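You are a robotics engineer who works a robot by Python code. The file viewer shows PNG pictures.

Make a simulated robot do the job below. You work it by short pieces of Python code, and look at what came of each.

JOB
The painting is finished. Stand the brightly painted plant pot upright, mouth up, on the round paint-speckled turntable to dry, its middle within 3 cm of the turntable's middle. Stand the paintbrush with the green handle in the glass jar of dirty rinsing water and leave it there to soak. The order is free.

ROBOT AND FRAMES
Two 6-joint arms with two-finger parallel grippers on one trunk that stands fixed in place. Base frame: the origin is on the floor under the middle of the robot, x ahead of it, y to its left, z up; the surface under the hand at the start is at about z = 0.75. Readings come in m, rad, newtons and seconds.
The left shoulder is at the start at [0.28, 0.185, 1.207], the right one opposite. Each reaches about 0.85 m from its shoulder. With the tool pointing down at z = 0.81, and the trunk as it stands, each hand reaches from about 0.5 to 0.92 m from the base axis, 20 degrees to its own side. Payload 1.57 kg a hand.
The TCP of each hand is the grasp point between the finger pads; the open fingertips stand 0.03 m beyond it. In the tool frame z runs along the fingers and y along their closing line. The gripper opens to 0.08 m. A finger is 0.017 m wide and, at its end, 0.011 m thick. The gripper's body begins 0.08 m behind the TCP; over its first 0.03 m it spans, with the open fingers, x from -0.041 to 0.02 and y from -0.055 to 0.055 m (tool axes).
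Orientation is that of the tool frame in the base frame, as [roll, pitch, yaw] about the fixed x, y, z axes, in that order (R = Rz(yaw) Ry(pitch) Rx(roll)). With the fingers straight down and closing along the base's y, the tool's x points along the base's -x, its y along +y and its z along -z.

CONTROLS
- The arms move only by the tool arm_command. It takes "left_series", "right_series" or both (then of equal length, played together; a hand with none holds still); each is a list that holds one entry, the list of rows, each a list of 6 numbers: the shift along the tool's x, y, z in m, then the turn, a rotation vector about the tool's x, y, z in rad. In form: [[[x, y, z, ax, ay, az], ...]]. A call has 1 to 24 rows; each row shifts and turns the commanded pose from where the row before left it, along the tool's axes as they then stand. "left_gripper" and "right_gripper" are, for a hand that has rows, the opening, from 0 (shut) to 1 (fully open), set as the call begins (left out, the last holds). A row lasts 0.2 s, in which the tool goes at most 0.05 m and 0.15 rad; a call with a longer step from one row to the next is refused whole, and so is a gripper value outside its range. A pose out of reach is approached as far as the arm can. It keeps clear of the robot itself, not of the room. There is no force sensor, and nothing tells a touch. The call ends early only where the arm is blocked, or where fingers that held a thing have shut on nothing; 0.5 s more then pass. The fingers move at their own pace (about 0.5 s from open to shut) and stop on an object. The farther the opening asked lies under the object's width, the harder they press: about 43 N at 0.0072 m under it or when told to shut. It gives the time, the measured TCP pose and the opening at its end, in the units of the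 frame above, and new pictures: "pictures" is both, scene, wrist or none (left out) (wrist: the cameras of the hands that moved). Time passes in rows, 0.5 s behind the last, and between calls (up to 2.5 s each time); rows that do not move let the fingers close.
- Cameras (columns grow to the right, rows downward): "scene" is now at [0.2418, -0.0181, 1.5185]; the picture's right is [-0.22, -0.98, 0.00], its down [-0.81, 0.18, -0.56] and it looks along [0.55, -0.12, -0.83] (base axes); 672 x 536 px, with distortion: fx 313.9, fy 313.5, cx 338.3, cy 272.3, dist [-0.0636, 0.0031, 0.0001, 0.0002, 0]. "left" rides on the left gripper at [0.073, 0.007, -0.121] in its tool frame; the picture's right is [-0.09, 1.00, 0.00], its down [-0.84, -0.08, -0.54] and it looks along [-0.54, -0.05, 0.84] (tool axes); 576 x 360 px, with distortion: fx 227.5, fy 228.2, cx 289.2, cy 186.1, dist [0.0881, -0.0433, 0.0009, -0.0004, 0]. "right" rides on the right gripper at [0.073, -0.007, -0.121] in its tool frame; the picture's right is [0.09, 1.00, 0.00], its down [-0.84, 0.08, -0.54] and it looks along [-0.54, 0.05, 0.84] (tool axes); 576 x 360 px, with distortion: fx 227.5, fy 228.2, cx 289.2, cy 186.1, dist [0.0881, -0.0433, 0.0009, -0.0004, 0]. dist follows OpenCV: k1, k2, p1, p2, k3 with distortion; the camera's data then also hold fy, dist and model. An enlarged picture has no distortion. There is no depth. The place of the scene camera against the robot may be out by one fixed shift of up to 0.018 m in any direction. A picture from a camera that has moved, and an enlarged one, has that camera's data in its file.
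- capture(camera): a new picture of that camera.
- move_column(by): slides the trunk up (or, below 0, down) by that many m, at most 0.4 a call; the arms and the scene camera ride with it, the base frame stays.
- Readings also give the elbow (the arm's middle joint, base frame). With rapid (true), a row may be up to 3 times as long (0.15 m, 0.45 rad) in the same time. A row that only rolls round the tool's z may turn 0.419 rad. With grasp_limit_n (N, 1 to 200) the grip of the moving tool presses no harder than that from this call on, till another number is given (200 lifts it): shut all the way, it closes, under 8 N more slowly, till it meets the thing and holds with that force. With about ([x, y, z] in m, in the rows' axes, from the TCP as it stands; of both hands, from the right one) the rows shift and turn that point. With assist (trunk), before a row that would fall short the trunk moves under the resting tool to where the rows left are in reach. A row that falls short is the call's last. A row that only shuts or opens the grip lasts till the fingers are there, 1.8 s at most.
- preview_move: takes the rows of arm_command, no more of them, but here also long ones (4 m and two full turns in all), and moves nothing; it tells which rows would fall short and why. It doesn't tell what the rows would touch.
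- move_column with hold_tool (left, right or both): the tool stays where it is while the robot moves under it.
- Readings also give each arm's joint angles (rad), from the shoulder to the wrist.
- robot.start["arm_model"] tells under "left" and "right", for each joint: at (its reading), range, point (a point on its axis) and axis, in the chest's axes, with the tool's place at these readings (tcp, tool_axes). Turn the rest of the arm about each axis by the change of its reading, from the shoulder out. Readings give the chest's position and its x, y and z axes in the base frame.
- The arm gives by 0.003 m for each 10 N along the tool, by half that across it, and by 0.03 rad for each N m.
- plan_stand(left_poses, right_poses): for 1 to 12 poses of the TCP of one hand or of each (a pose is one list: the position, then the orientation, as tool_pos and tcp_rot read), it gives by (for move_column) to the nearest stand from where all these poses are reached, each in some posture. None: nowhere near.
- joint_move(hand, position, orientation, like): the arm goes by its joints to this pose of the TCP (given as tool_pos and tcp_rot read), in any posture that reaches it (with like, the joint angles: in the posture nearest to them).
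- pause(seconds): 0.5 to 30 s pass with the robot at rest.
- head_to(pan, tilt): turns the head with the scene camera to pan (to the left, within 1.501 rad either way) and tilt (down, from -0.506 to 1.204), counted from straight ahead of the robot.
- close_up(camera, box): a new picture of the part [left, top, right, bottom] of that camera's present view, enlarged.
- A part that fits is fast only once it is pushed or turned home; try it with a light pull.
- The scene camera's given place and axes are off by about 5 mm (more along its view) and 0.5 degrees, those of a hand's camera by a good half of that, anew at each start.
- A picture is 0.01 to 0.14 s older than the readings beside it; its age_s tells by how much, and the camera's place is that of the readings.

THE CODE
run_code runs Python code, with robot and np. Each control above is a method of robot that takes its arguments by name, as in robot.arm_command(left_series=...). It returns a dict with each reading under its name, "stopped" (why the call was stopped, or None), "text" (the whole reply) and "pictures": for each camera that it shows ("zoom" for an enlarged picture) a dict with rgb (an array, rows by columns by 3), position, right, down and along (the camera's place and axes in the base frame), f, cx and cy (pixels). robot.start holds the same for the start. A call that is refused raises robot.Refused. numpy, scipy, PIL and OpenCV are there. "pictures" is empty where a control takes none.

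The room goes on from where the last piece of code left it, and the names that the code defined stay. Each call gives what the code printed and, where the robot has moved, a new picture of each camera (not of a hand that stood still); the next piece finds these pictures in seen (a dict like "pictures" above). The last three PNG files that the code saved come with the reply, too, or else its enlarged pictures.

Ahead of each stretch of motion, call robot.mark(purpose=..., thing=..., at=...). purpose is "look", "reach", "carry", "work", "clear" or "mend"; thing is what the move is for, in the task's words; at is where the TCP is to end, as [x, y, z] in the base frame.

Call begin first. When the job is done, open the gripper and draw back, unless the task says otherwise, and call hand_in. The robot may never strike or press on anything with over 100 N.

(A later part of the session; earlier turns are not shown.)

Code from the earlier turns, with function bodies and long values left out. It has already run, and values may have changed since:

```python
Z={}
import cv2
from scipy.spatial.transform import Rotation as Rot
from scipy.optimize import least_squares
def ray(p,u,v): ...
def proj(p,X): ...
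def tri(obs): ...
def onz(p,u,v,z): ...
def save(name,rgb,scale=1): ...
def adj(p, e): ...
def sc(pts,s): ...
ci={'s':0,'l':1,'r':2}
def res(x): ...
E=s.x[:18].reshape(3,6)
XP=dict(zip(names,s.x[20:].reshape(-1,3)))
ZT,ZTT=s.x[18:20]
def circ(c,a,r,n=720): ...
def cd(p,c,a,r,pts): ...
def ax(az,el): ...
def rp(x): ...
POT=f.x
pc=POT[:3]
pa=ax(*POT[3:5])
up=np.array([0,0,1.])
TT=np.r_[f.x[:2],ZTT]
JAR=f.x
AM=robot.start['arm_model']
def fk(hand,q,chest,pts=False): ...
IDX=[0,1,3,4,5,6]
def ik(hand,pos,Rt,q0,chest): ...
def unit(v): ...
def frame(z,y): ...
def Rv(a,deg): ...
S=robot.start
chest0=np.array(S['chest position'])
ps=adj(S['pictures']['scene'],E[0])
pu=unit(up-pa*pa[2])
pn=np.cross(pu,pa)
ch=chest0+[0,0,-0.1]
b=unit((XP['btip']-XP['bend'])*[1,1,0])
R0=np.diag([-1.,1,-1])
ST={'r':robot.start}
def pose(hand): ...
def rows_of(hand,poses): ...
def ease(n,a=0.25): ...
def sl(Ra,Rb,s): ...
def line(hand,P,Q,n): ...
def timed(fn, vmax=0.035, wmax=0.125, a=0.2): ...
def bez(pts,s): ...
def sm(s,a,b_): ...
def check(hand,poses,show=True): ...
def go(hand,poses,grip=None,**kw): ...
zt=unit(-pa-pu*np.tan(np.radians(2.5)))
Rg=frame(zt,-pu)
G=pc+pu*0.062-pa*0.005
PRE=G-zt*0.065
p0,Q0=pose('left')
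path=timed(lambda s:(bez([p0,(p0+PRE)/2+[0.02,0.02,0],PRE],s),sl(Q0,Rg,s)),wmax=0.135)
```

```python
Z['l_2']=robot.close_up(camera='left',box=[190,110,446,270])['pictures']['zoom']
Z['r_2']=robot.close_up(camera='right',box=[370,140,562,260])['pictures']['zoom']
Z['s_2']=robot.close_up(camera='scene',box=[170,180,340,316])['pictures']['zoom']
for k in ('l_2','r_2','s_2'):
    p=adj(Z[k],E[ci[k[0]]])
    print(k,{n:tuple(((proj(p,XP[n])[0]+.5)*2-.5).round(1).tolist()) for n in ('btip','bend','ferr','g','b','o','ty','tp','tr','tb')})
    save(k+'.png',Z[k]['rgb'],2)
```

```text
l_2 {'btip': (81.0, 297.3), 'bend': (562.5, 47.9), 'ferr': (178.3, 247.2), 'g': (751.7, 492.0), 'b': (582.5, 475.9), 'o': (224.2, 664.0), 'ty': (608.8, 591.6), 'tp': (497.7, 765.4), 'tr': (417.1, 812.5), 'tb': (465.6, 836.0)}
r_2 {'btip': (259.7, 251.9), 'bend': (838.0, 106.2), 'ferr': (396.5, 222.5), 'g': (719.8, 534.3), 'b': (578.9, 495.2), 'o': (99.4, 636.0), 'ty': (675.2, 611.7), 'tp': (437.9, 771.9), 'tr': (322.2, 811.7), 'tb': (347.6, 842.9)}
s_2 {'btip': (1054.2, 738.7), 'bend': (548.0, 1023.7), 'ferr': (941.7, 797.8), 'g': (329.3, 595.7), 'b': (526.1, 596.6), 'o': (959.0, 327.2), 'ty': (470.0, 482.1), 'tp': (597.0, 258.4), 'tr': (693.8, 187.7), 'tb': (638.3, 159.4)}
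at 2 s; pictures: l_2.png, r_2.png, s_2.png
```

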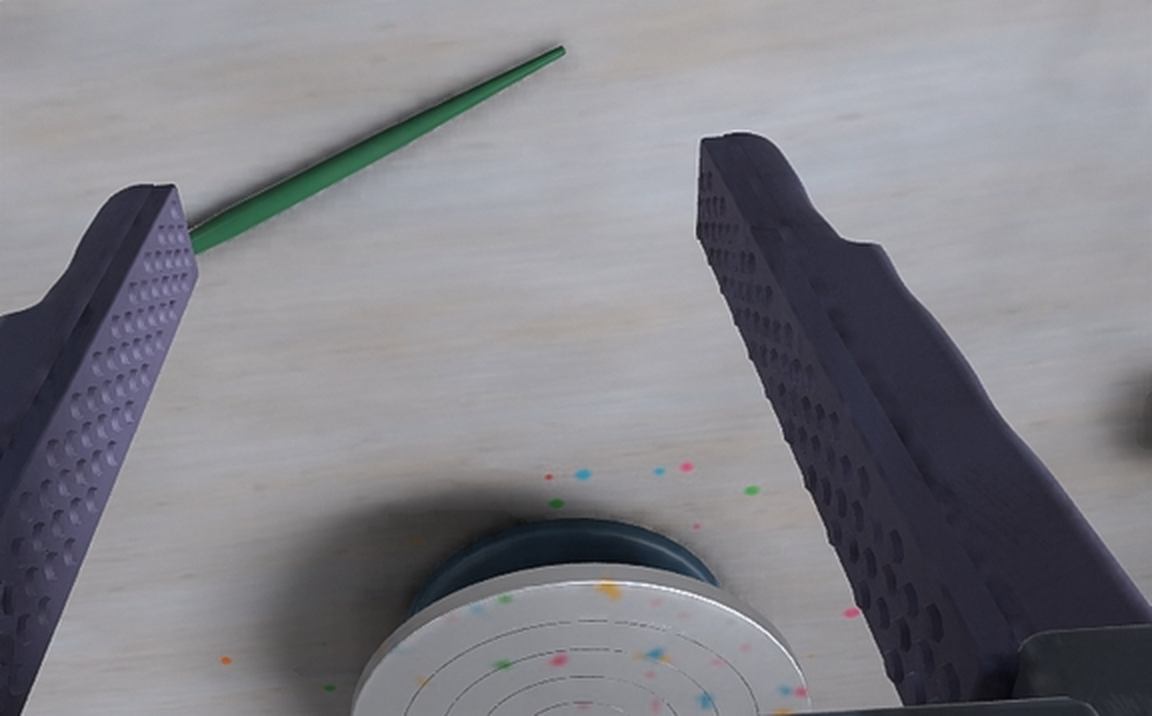

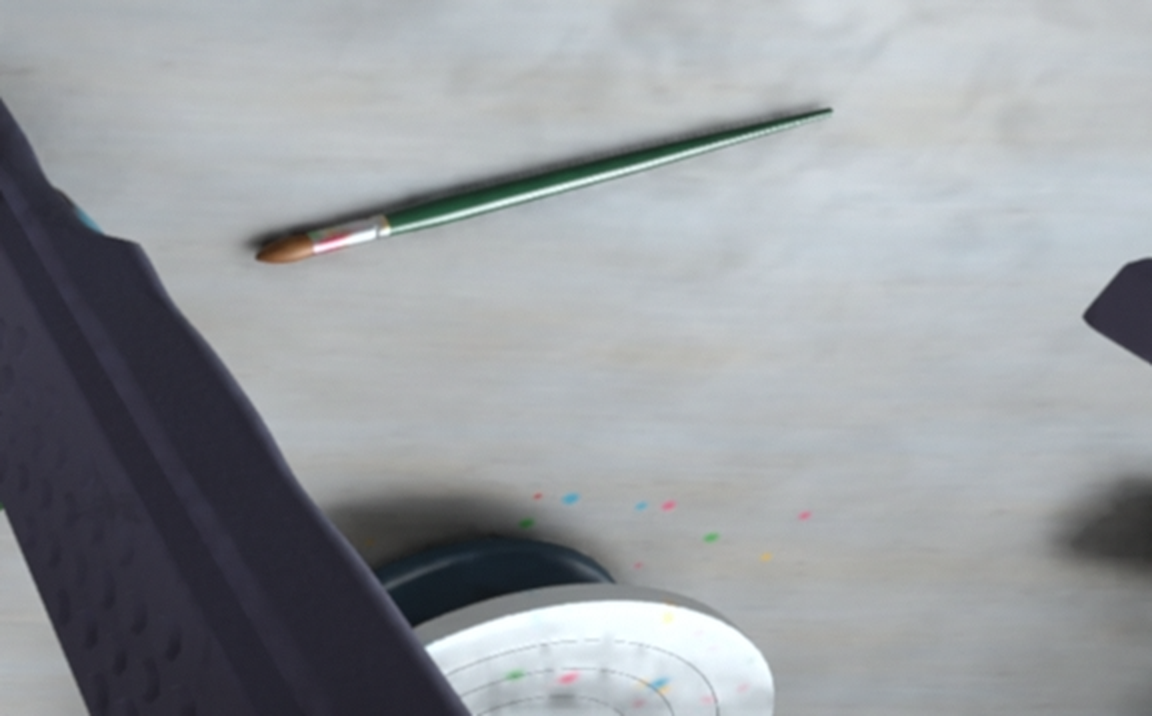

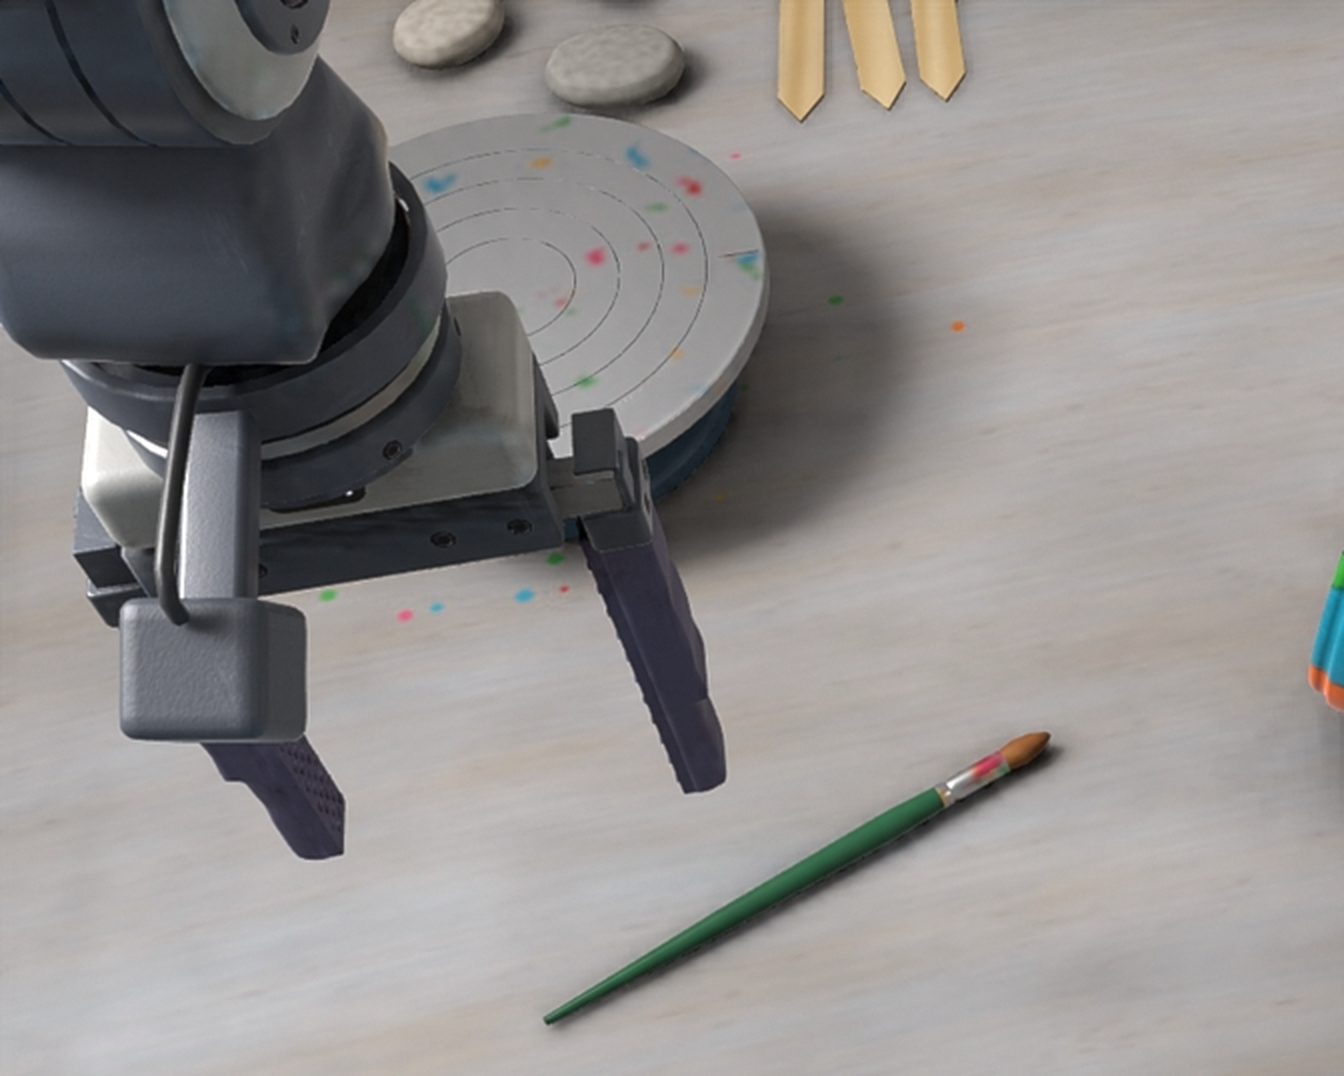

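```python
r=go('left',path,grip=0.6,pictures='both')
def draw_pot(p,c,a,name,scale=2,extra=()):
    im=cv2.resize(np.ascontiguousarray(p['rgb']).astype(np.uint8),None,fx=scale,fy=scale,interpolation=cv2.INTER_CUBIC)
    for cc,rr in ((c,POT[5]),(c-a*POT[8],POT[9]),(c-a*POT[6],POT[7])):
        for q in proj(p,circ(cc,a,rr,90)):
            if np.abs(q).max()<5000: cv2.circle(im,tuple(int(round((v+.5)*scale-.5)) for v in q),1,(255,0,255),-1)
    for X in extra:
        for q in proj(p,X):
            if np.abs(q).max()<5000: cv2.circle(im,tuple(int(round((v+.5)*scale-.5)) for v in q),2,(0,255,255),-1)
    save(name,im)
draw_pot(adj(r['pictures']['left'],E[1]),pc,pa,'a.png',extra=[G])
```

```text
stopped None pos [ 0.7396 -0.0964  0.8926] err [-0.0004 -0.0004 -0.002 ] [-0.0011  0.0007  0.0008] grip 0.0479 q [-0.164, 1.545, 0.0, 0.634, 1.178, 1.799, -0.689] chest [0.2809, -0.0001, 1.0965]
at 5 s; pictures: scene, left, a.png
```

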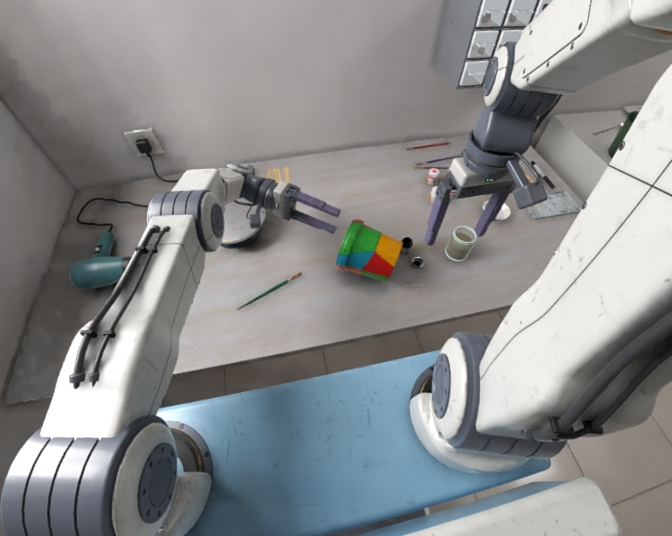

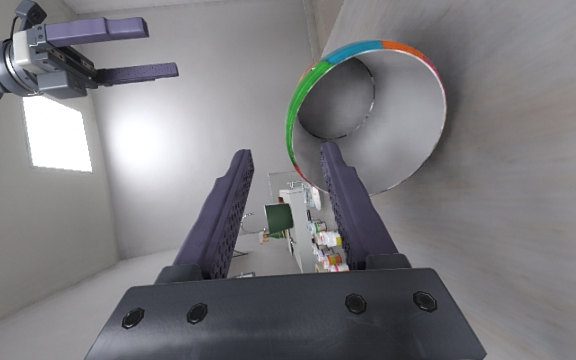

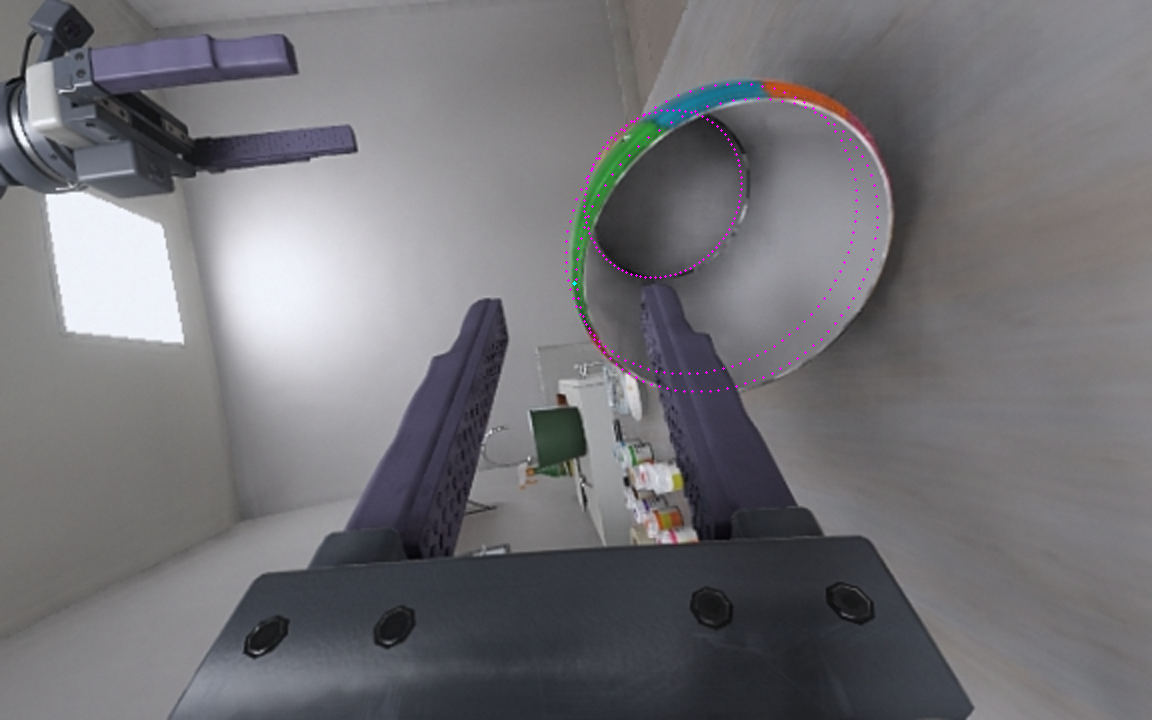

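```python
Z['l_pre']=r['pictures']['left']
r=go('left',line('left',G,Rg,5))
p,R=pose('left')
r=robot.arm_command(left_series=[[[0]*6]],left_gripper=0.0,grasp_limit_n=30,pictures='both');ST['r']=r
print(r['text'])
draw_pot(adj(r['pictures']['left'],E[1]),pc,pa,'a.png',extra=[G])
zz=robot.close_up(camera='scene',box=[300,195,430,299])['pictures']['zoom']
draw_pot(adj(zz,E[0]),pc,pa,'b.png',scale=1.5,extra=[G])
```

```text
stopped None pos [ 0.7051 -0.1479  0.8833] err [0.0003 0.0015 0.0003] [-0.0005  0.0016  0.0028] grip 0.0479 q [-0.264, 1.456, 0.0, 0.88, 1.222, 1.67, -0.808] chest [0.2809, -0.0001, 1.0965]
clock: 8.4
left_tool_pos: [0.7053, -0.1483, 0.8834]
left_tcp_rot: [-1.751, -0.001, 2.563]
left_grip_width: 0.0089
left_joint angles: [-0.264, 1.456, 0.0, 0.876, 1.222, 1.669, -0.806]
left_elbow: [0.6008, 0.0991, 1.0994]
right_tool_pos: [0.5393, -0.2833, 1.0361]
right_tcp_rot: [3.139, 0.001, 3.141]
right_grip_width: 0.08
right_joint angles: [0.363, -0.005, 0.0, 2.29, 0.0, 0.857, -0.363]
right_elbow: [0.3102, -0.1957, 1.4235]
left joints allow a turn about the tool's z of: [2.094, -3.665]
trunk travel left (down, up): [-0.692, 0.298]
chest position: [0.2809, -0.0001, 1.0965]
chest axes: [[1.0, 0.0, -0.0001], [0.0, 1.0, 0.0], [0.0001, 0.0, 1.0]]
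head pan, tilt: [-0.218, 0.97]
at 8 s; pictures: scene, left, a.png, b.png
```

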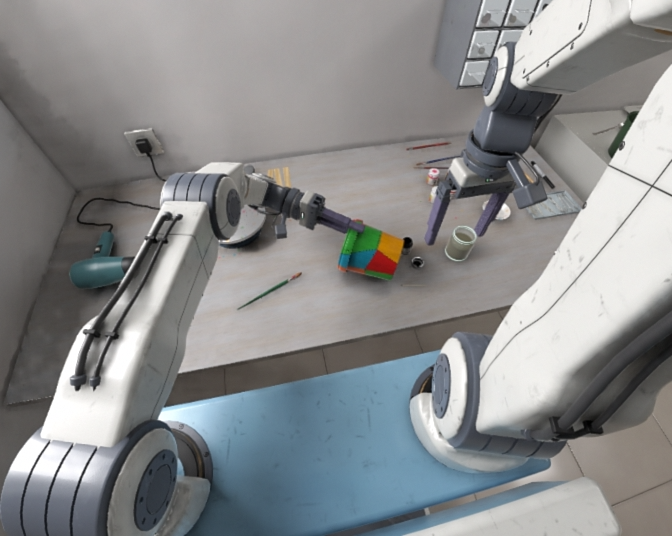

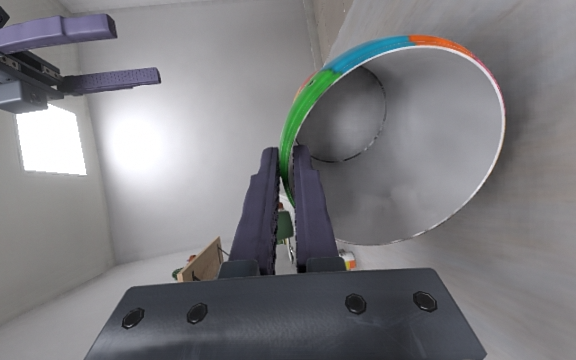

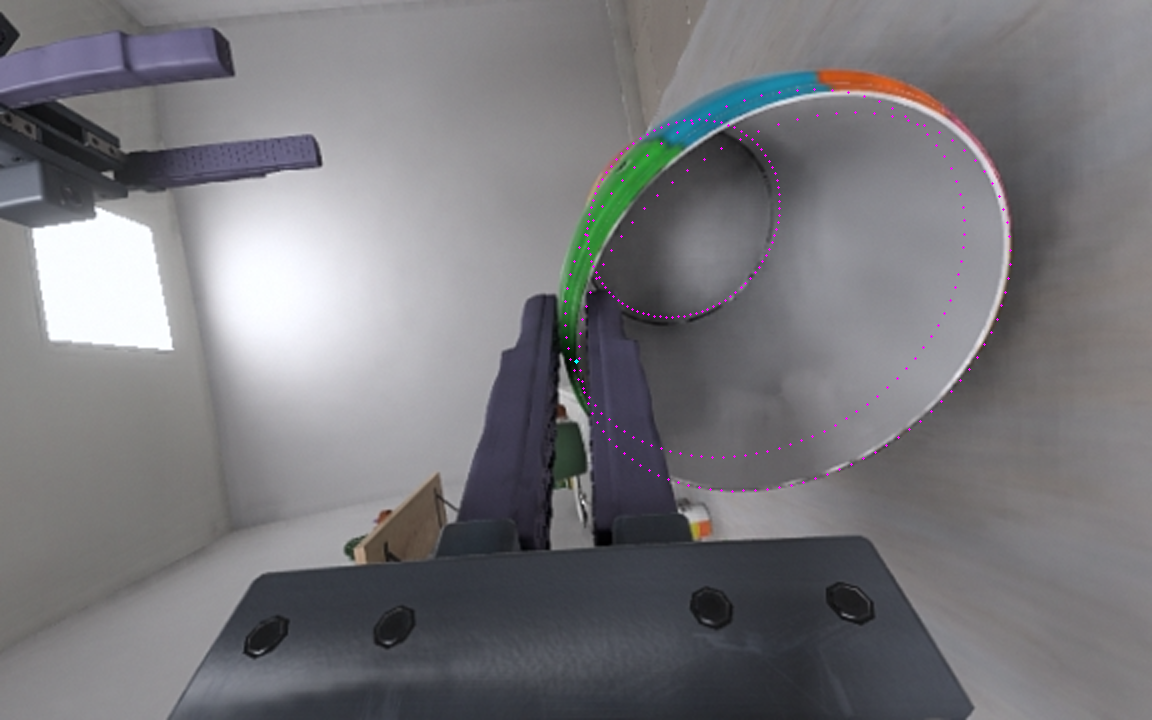

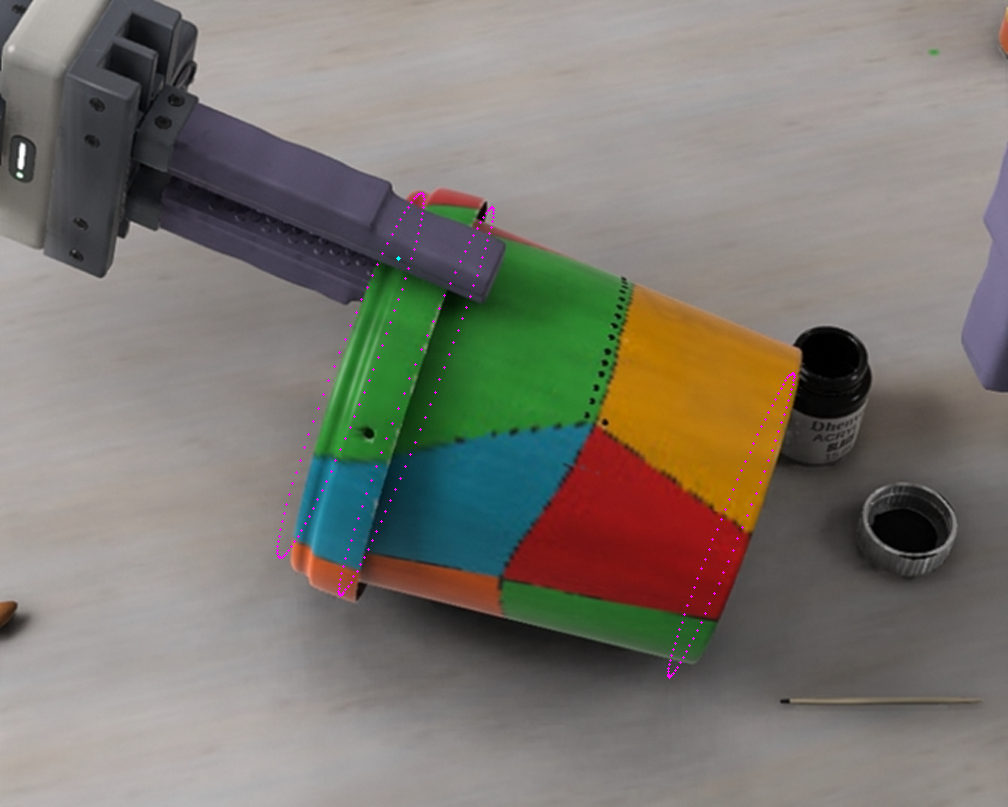

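```python
hl=adj(r['pictures']['left'],E[1]);sz=adj(zz,E[0])
rimH=sc([(590,275),(610,228),(650,178),(700,137),(760,106),(820,92),(880,92),(930,108),(975,145),(1002,195),(1009,250),(998,315),(965,375),(915,432),(850,470),(780,489),(720,490),(680,482)],2)
baseH=sc([(735,134),(760,158),(774,200),(768,245),(742,290),(705,315),(665,323),(630,316)],2)
skS2=sc([(486,207),(443,295),(420,360),(398,422),(383,470),(365,545),(357,597)],1.5)
baseS2=sc([(802,355),(795,400),(775,470),(752,532),(719,620),(700,660)],1.5)
rimS2=sc([(374,267),(345,350),(314,455),(295,541)],1.5)
def rp2(x):
    c=x[:3];a=ax(x[3],x[4]);R_,H,rb,hs,rs=POT[5:];d=x[5:8]
    return np.r_[2*np.array(cd(hl,c,a,R_,rimH)),2*np.array(cd(hl,c-a*(H-0.002),a,rb-0.001,baseH)),cd(sz,c+d,a,R_,rimS2),cd(sz,c+d-a*hs,a,rs,skS2),cd(sz,c+d-a*H,a,rb,baseS2),d/0.001]
f=least_squares(rp2,np.r_[POT[:5],0,0,0],loss='soft_l1',x_scale=[.01]*3+[.1,.1]+[.01]*3)
print(f.x,np.degrees(f.x[3:5]),np.sqrt(np.mean(f.fun**2)))
p,R=pose('left');c_t=R.T@(f.x[:3]-p);a_t=R.T@ax(*f.x[3:5]);print('in tool',c_t,a_t)
def place_pose(yaw,h):
    Rp=Rv(up,yaw)@R0;aw=Rp@a_t;Rp=Rot.from_rotvec(unit(np.cross(aw,up))*np.arccos(aw[2])).as_matrix()@Rp
    return TT+[0,0,h]-Rp@(c_t-a_t*POT[6]),Rp
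PH,RP=place_pose(-50,0.035);print(PH)
p0,Q0=p,R
path=timed(lambda s:(bez([p0,p0+[0.005,0.01,0.11],PH+[-0.04,-0.09,0.035],PH],s),sl(Q0,RP,sm(s,0.08,0.97))),vmax=0.028,wmax=0.12)
check('left',path)
pts_t=np.r_[circ(c_t-a_t*POT[6],a_t,POT[7],60),circ(c_t-a_t*POT[8],a_t,POT[9],60)]
for P,Q in path:
    W=pts_t@Q.T+P;m=np.linalg.norm(W[:,:2]-TT[:2],axis=1)<0.1
    print('low %.3f'%W[:,2].min(),'over tt',(W[m,2].min()-ZTT).round(3) if m.any() else None,'bottle %.3f'%np.linalg.norm(W-XP['bot'],axis=1).min())
```

```text
[ 0.709  -0.135   0.8231  1.0445  0.1228 -0.0034 -0.002   0.006 ] [59.8427  7.0355] 2.159429613173575
in tool [ 0.0041  0.0617 -0.0021] [ 0.052   0.0572 -0.997 ]
[0.8354 0.0912 0.964 ]
[ 0.706 -0.147  0.891] [-0.26  1.43  0.    0.9   1.22  1.67 -0.81] 0.0 wrist [0.827 0.038 0.931]
[ 0.707 -0.144  0.905] [-0.26  1.4   0.    0.93  1.22  1.67 -0.8 ] 0.0 wrist [0.829 0.041 0.945]
[ 0.712 -0.136  0.925] [-0.24  1.34  0.    0.96  1.19  1.68 -0.78] 0.0 wrist [0.834 0.048 0.971]
[ 0.721 -0.121  0.946] [-0.23  1.26  0.    0.97  1.1   1.66 -0.75] 0.0 wrist [0.842 0.056 1.013]
[ 0.729 -0.107  0.958] [-0.22  1.2   0.    0.96  1.    1.64 -0.72] 0.0 wrist [0.848 0.06  1.05 ]
[ 0.737 -0.093  0.966] [-0.21  1.15  0.    0.95  0.9   1.62 -0.7 ] 0.0 wrist [0.852 0.062 1.081]
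[ 0.745 -0.08   0.972] [-0.21  1.11  0.    0.93  0.8   1.59 -0.68] 0.0 wrist [0.853 0.061 1.108]
[ 0.752 -0.067  0.976] [-0.22  1.08  0.    0.92  0.7   1.57 -0.66] 0.0 wrist [0.853 0.059 1.133]
[ 0.76  -0.053  0.979] [-0.22  1.04  0.    0.92  0.6   1.54 -0.65] 0.0 wrist [0.851 0.056 1.154]
[ 0.768 -0.039  0.981] [-0.23  1.01  0.    0.92  0.5   1.51 -0.64] 0.0 wrist [0.847 0.051 1.171]
[ 0.776 -0.025  0.983] [-0.24  0.98  0.    0.94  0.39  1.46 -0.63] 0.0 wrist [0.843 0.047 1.185]
[ 0.785 -0.009  0.983] [-0.25  0.95  0.    0.96  0.29  1.41 -0.63] 0.0 wrist [0.837 0.043 1.196]
[0.794 0.008 0.982] [-0.26  0.92  0.    0.99  0.18  1.36 -0.62] 0.0 wrist [0.831 0.04  1.202]
[0.805 0.028 0.98 ] [-0.26  0.9   0.    1.04  0.07  1.29 -0.61] 0.0 wrist [0.826 0.039 1.204]
[0.817 0.052 0.976] [-0.25  0.88  0.    1.07 -0.03  1.22 -0.6 ] 0.0 wrist [0.823 0.045 1.201]
[0.827 0.072 0.971] [-0.23  0.89  0.    1.08 -0.08  1.18 -0.61] 0.0 wrist [0.825 0.056 1.195]
[0.833 0.085 0.966] [-0.21  0.9   0.    1.07 -0.08  1.17 -0.63] 0.0 wrist [0.83  0.068 1.191]
[0.835 0.091 0.964] [-0.2   0.91  0.    1.06 -0.08  1.17 -0.64] 0.0 wrist [0.833 0.074 1.188]
18 max 0.027314505937143737 0.11892583059394299
every row is in reach
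low 0.763 over tt None bottle 0.040
low 0.778 over tt None bottle 0.046
low 0.797 over tt None bottle 0.060
low 0.807 over tt None bottle 0.084
low 0.810 over tt None bottle 0.108
low 0.810 over tt None bottle 0.132
low 0.811 over tt None bottle 0.153
low 0.812 over tt None bottle 0.174
low 0.814 over tt None bottle 0.196
low 0.818 over tt None bottle 0.219
low 0.822 over tt 0.099 bottle 0.244
low 0.828 over tt 0.112 bottle 0.272
low 0.835 over tt 0.027 bottle 0.302
low 0.843 over tt 0.035 bottle 0.336
low 0.849 over tt 0.041 bottle 0.373
low 0.849 over tt 0.041 bottle 0.399
low 0.845 over tt 0.037 bottle 0.413
low 0.843 over tt 0.035 bottle 0.420
at 8 s; pictures: scene
```

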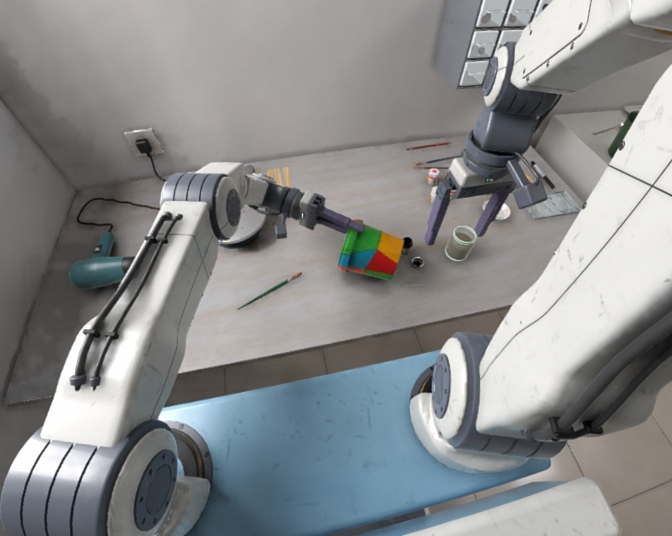

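```python
c1=robot.capture(camera='left');print(c1['text'])
zl=robot.close_up(camera='left',box=[200,25,560,250])['pictures']['zoom']
draw_pot(adj(zl,E[1]),f.x[:3],ax(*f.x[3:5]),'a.png')
zr=robot.close_up(camera='right',box=[245,135,405,235])['pictures']['zoom']
draw_pot(adj(zr,E[2]),f.x[:3],ax(*f.x[3:5]),'b.png')
```

```text
taken
at 8 s; pictures: a.png, b.png
```

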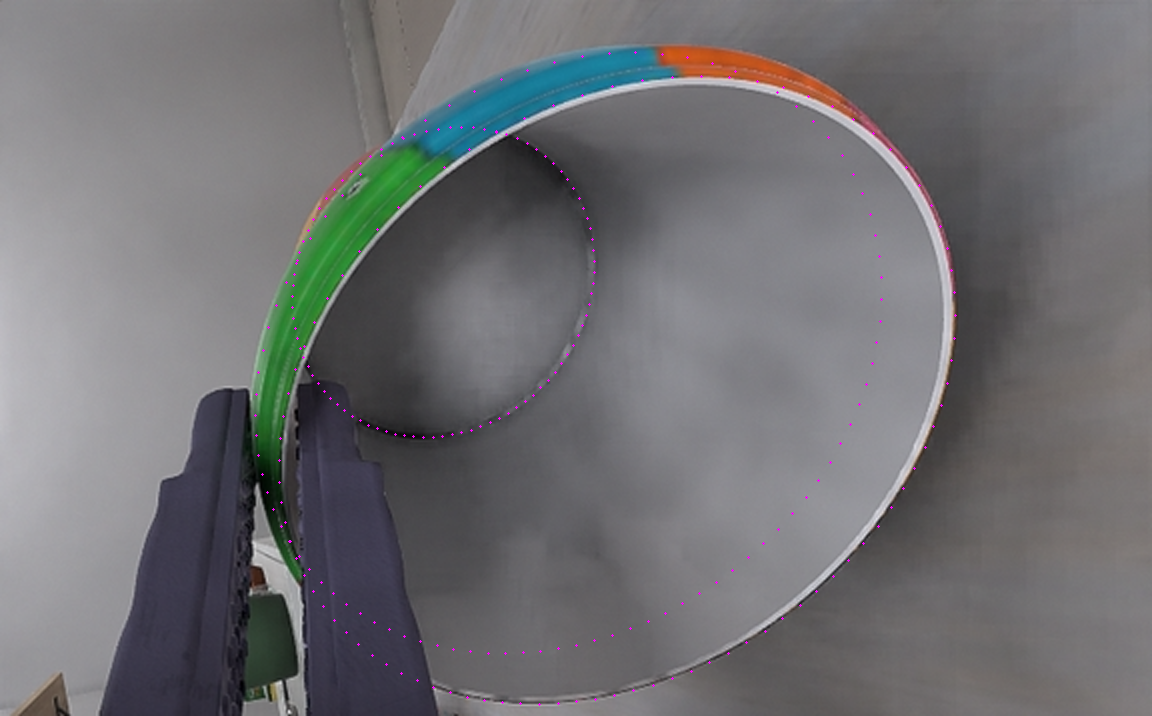

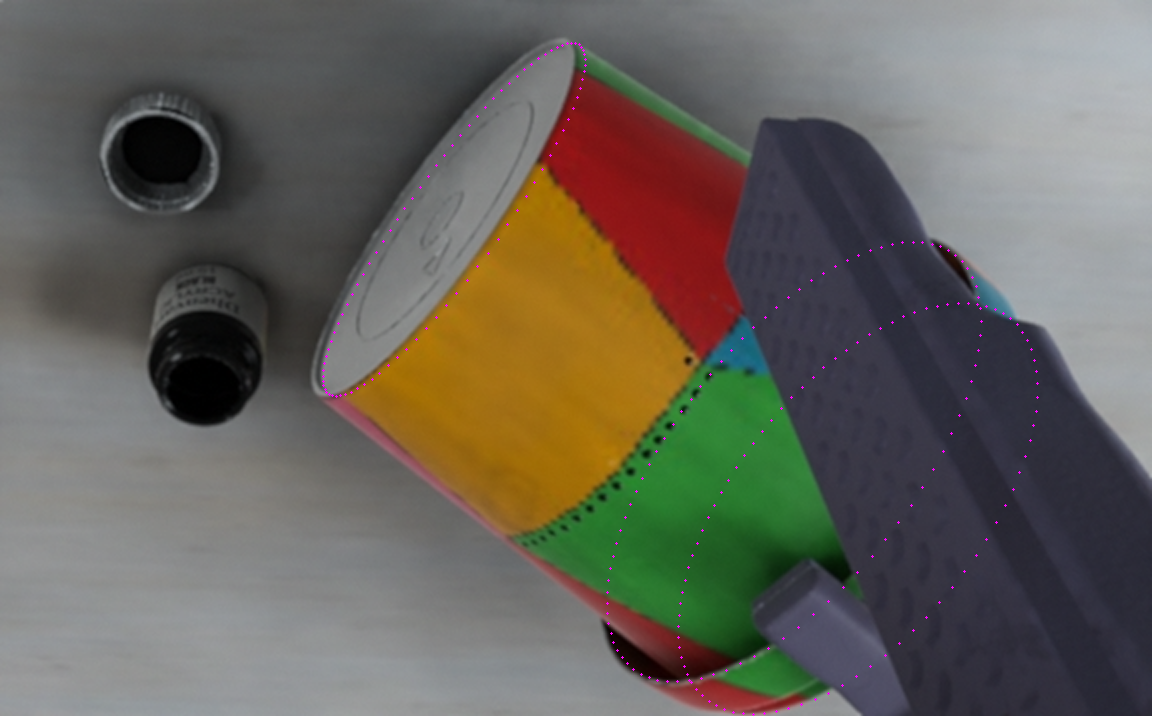

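```python
PH,RP=place_pose(-50,0.035)
p0,Q0=pose('left')
path=timed(lambda s:(bez([p0,p0+[0.005,0.01,0.11],PH+[-0.035,-0.08,0.05],PH],s),sl(Q0,RP,sm(s,0.08,0.97))),vmax=0.028,wmax=0.12)
robot.mark(purpose='carry',thing='brightly painted plant pot',at=place_pose(-50,0)[0].tolist())
r=go('left',path,pictures='both')
p,R=pose('left')
zl=robot.close_up(camera='left',box=[200,25,560,250])['pictures']['zoom']
ttc=circ(TT,up,0.0892,60)
draw_pot(adj(zl,E[1]),p+R@c_t,R@a_t,'a.png',extra=[ttc])
zr=robot.close_up(camera='right',box=[400,200,576,310])['pictures']['zoom']
draw_pot(adj(zr,E[2]),p+R@c_t,R@a_t,'b.png',extra=[ttc])
zs=robot.close_up(camera='scene',box=[160,145,300,257])['pictures']['zoom']
draw_pot(adj(zs,E[0]),p+R@c_t,R@a_t,'c.png',scale=1.5,extra=[ttc])
```

```text
stopped None pos [0.836  0.0919 0.9647] err [0.0006 0.0007 0.0007] [-0.0034 -0.0006 -0.0053] grip 0.0089 q [-0.195, 0.913, 0.0, 1.056, -0.08, 1.175, -0.653] chest [0.2809, -0.0001, 1.0965]
at 13 s; pictures: scene, left, a.png, b.png, c.png
```

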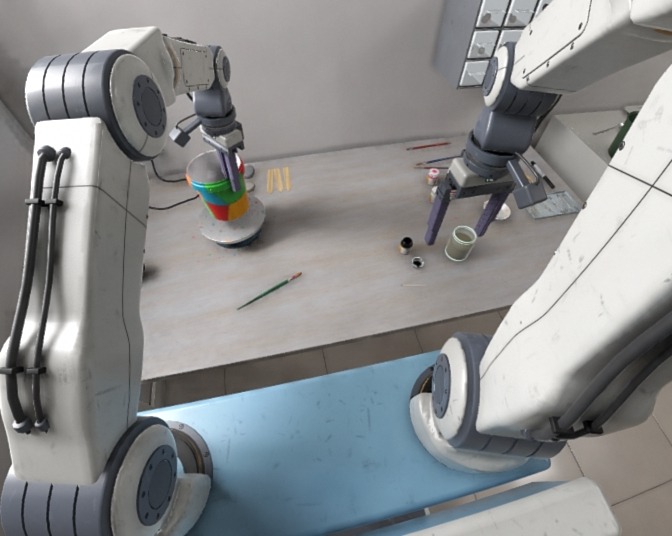

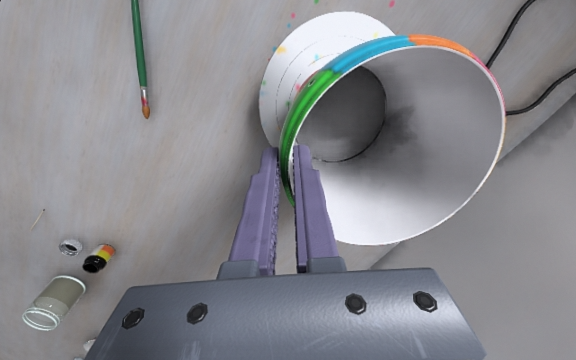

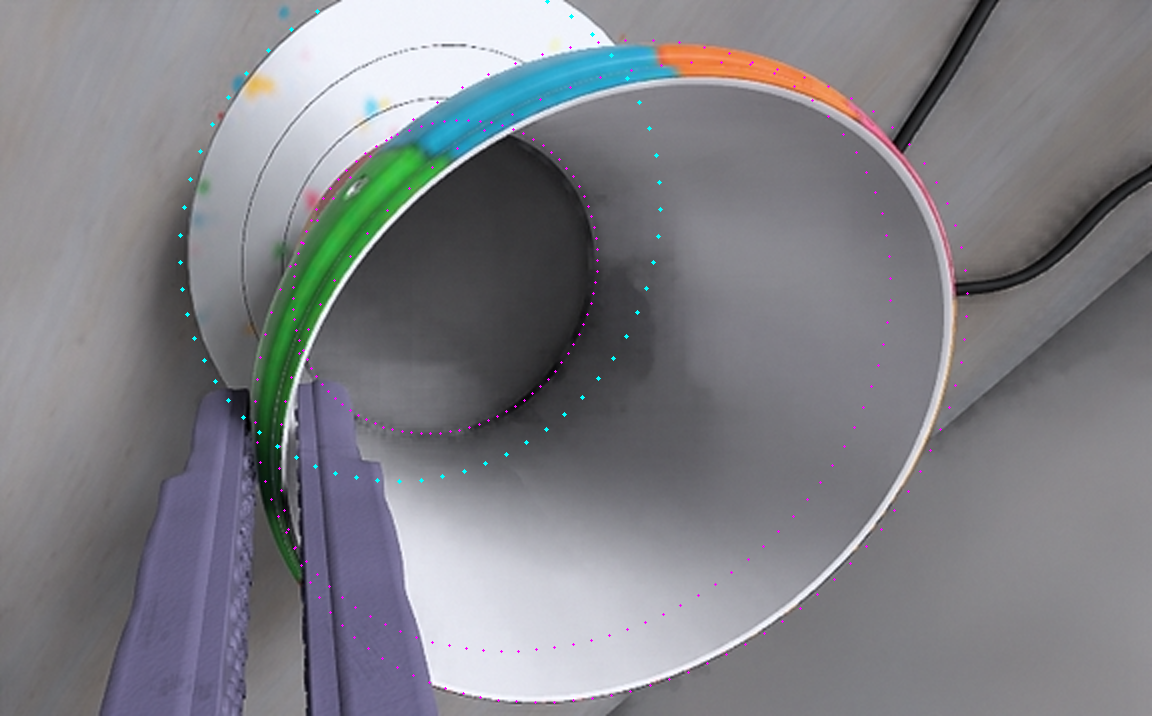

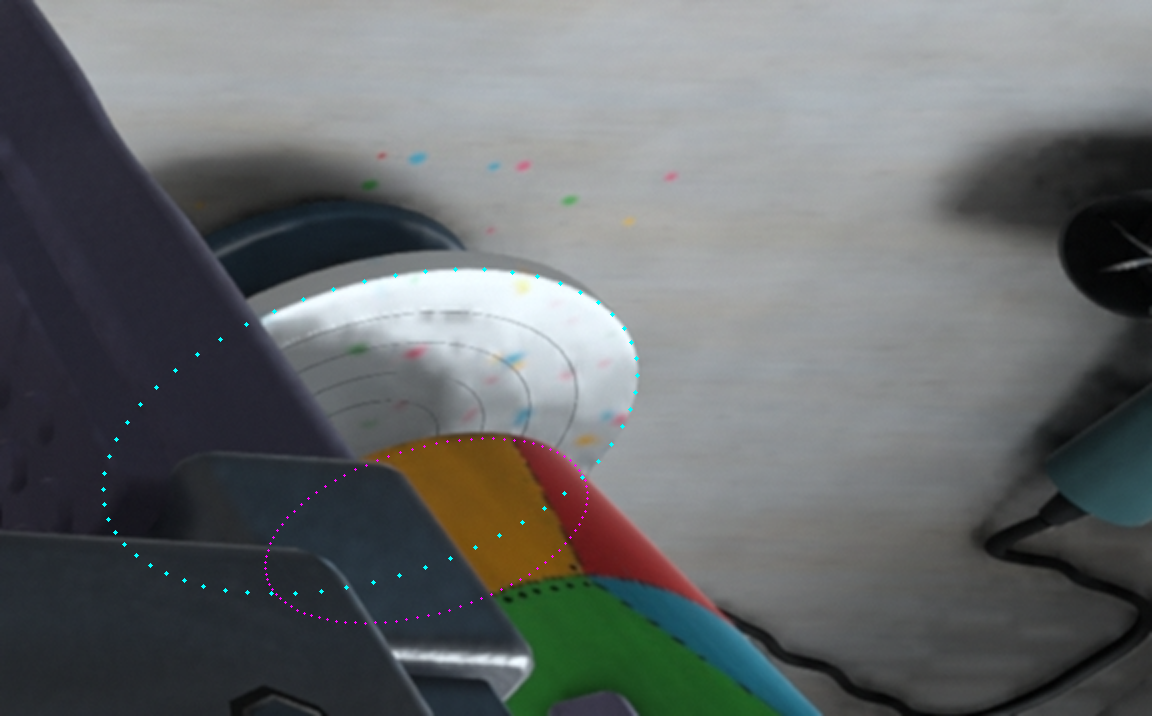

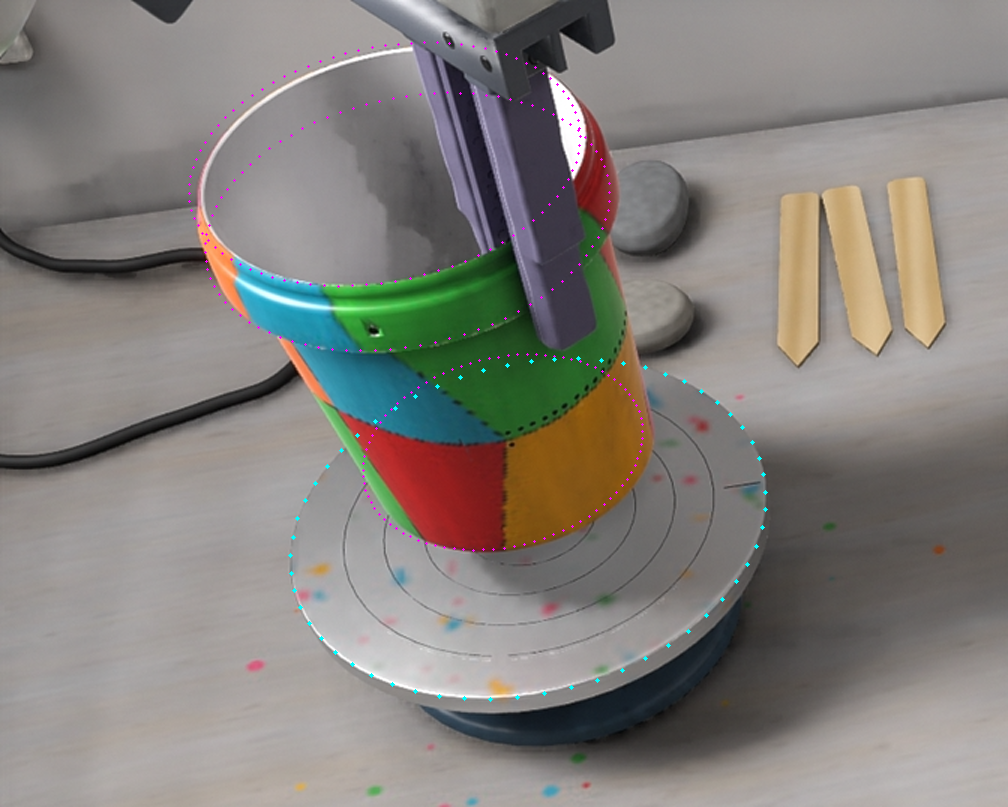

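```python
Z['r_3']=zr;Z['s_3']=zs;Z['l_3pot']=zl
Z['l_3']=robot.close_up(camera='left',box=[240,0,416,110])['pictures']['zoom']
Z['l_3jar']=robot.close_up(camera='left',box=[0,200,224,340])['pictures']['zoom']
Z['l_3br']=robot.close_up(camera='left',box=[40,0,248,130])['pictures']['zoom']
for k in ('l_3','l_3jar','l_3br'):
    p_=adj(Z[k],E[1])
    print(k,{n:tuple(((proj(p_,XP[n])[0]+.5)*2-.5).round(1).tolist()) for n in ('btip','ferr','g','b','ty','tb2','pick','cap','bot')})
    save(k+'.png',Z[k]['rgb'],2)
```

```text
l_3 {'btip': (-610.2, 779.1), 'ferr': (-646.4, 568.3), 'g': (481.9, 23.1), 'b': (214.6, 323.6), 'ty': (252.6, 329.0), 'tb2': (486.3, 370.9), 'pick': (-1250.3, 1365.6), 'cap': (-1087.0, 1616.4), 'bot': (-956.9, 1739.5)}
l_3jar {'btip': (761.0, -388.1), 'ferr': (733.5, -548.4), 'g': (1591.3, -962.8), 'b': (1388.1, -734.4), 'ty': (1417.0, -730.3), 'tb2': (1594.7, -698.5), 'pick': (274.4, 57.8), 'cap': (398.5, 248.5), 'bot': (497.5, 342.0)}
l_3br {'btip': (589.5, 662.3), 'ferr': (559.5, 487.2), 'g': (1496.7, 34.4), 'b': (1274.7, 283.9), 'ty': (1306.2, 288.4), 'tb2': (1500.4, 323.2), 'pick': (57.9, 1149.5), 'cap': (193.5, 1357.8), 'bot': (301.6, 1460.0)}
at 13 s; pictures: l_3.png, l_3jar.png, l_3br.png
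```

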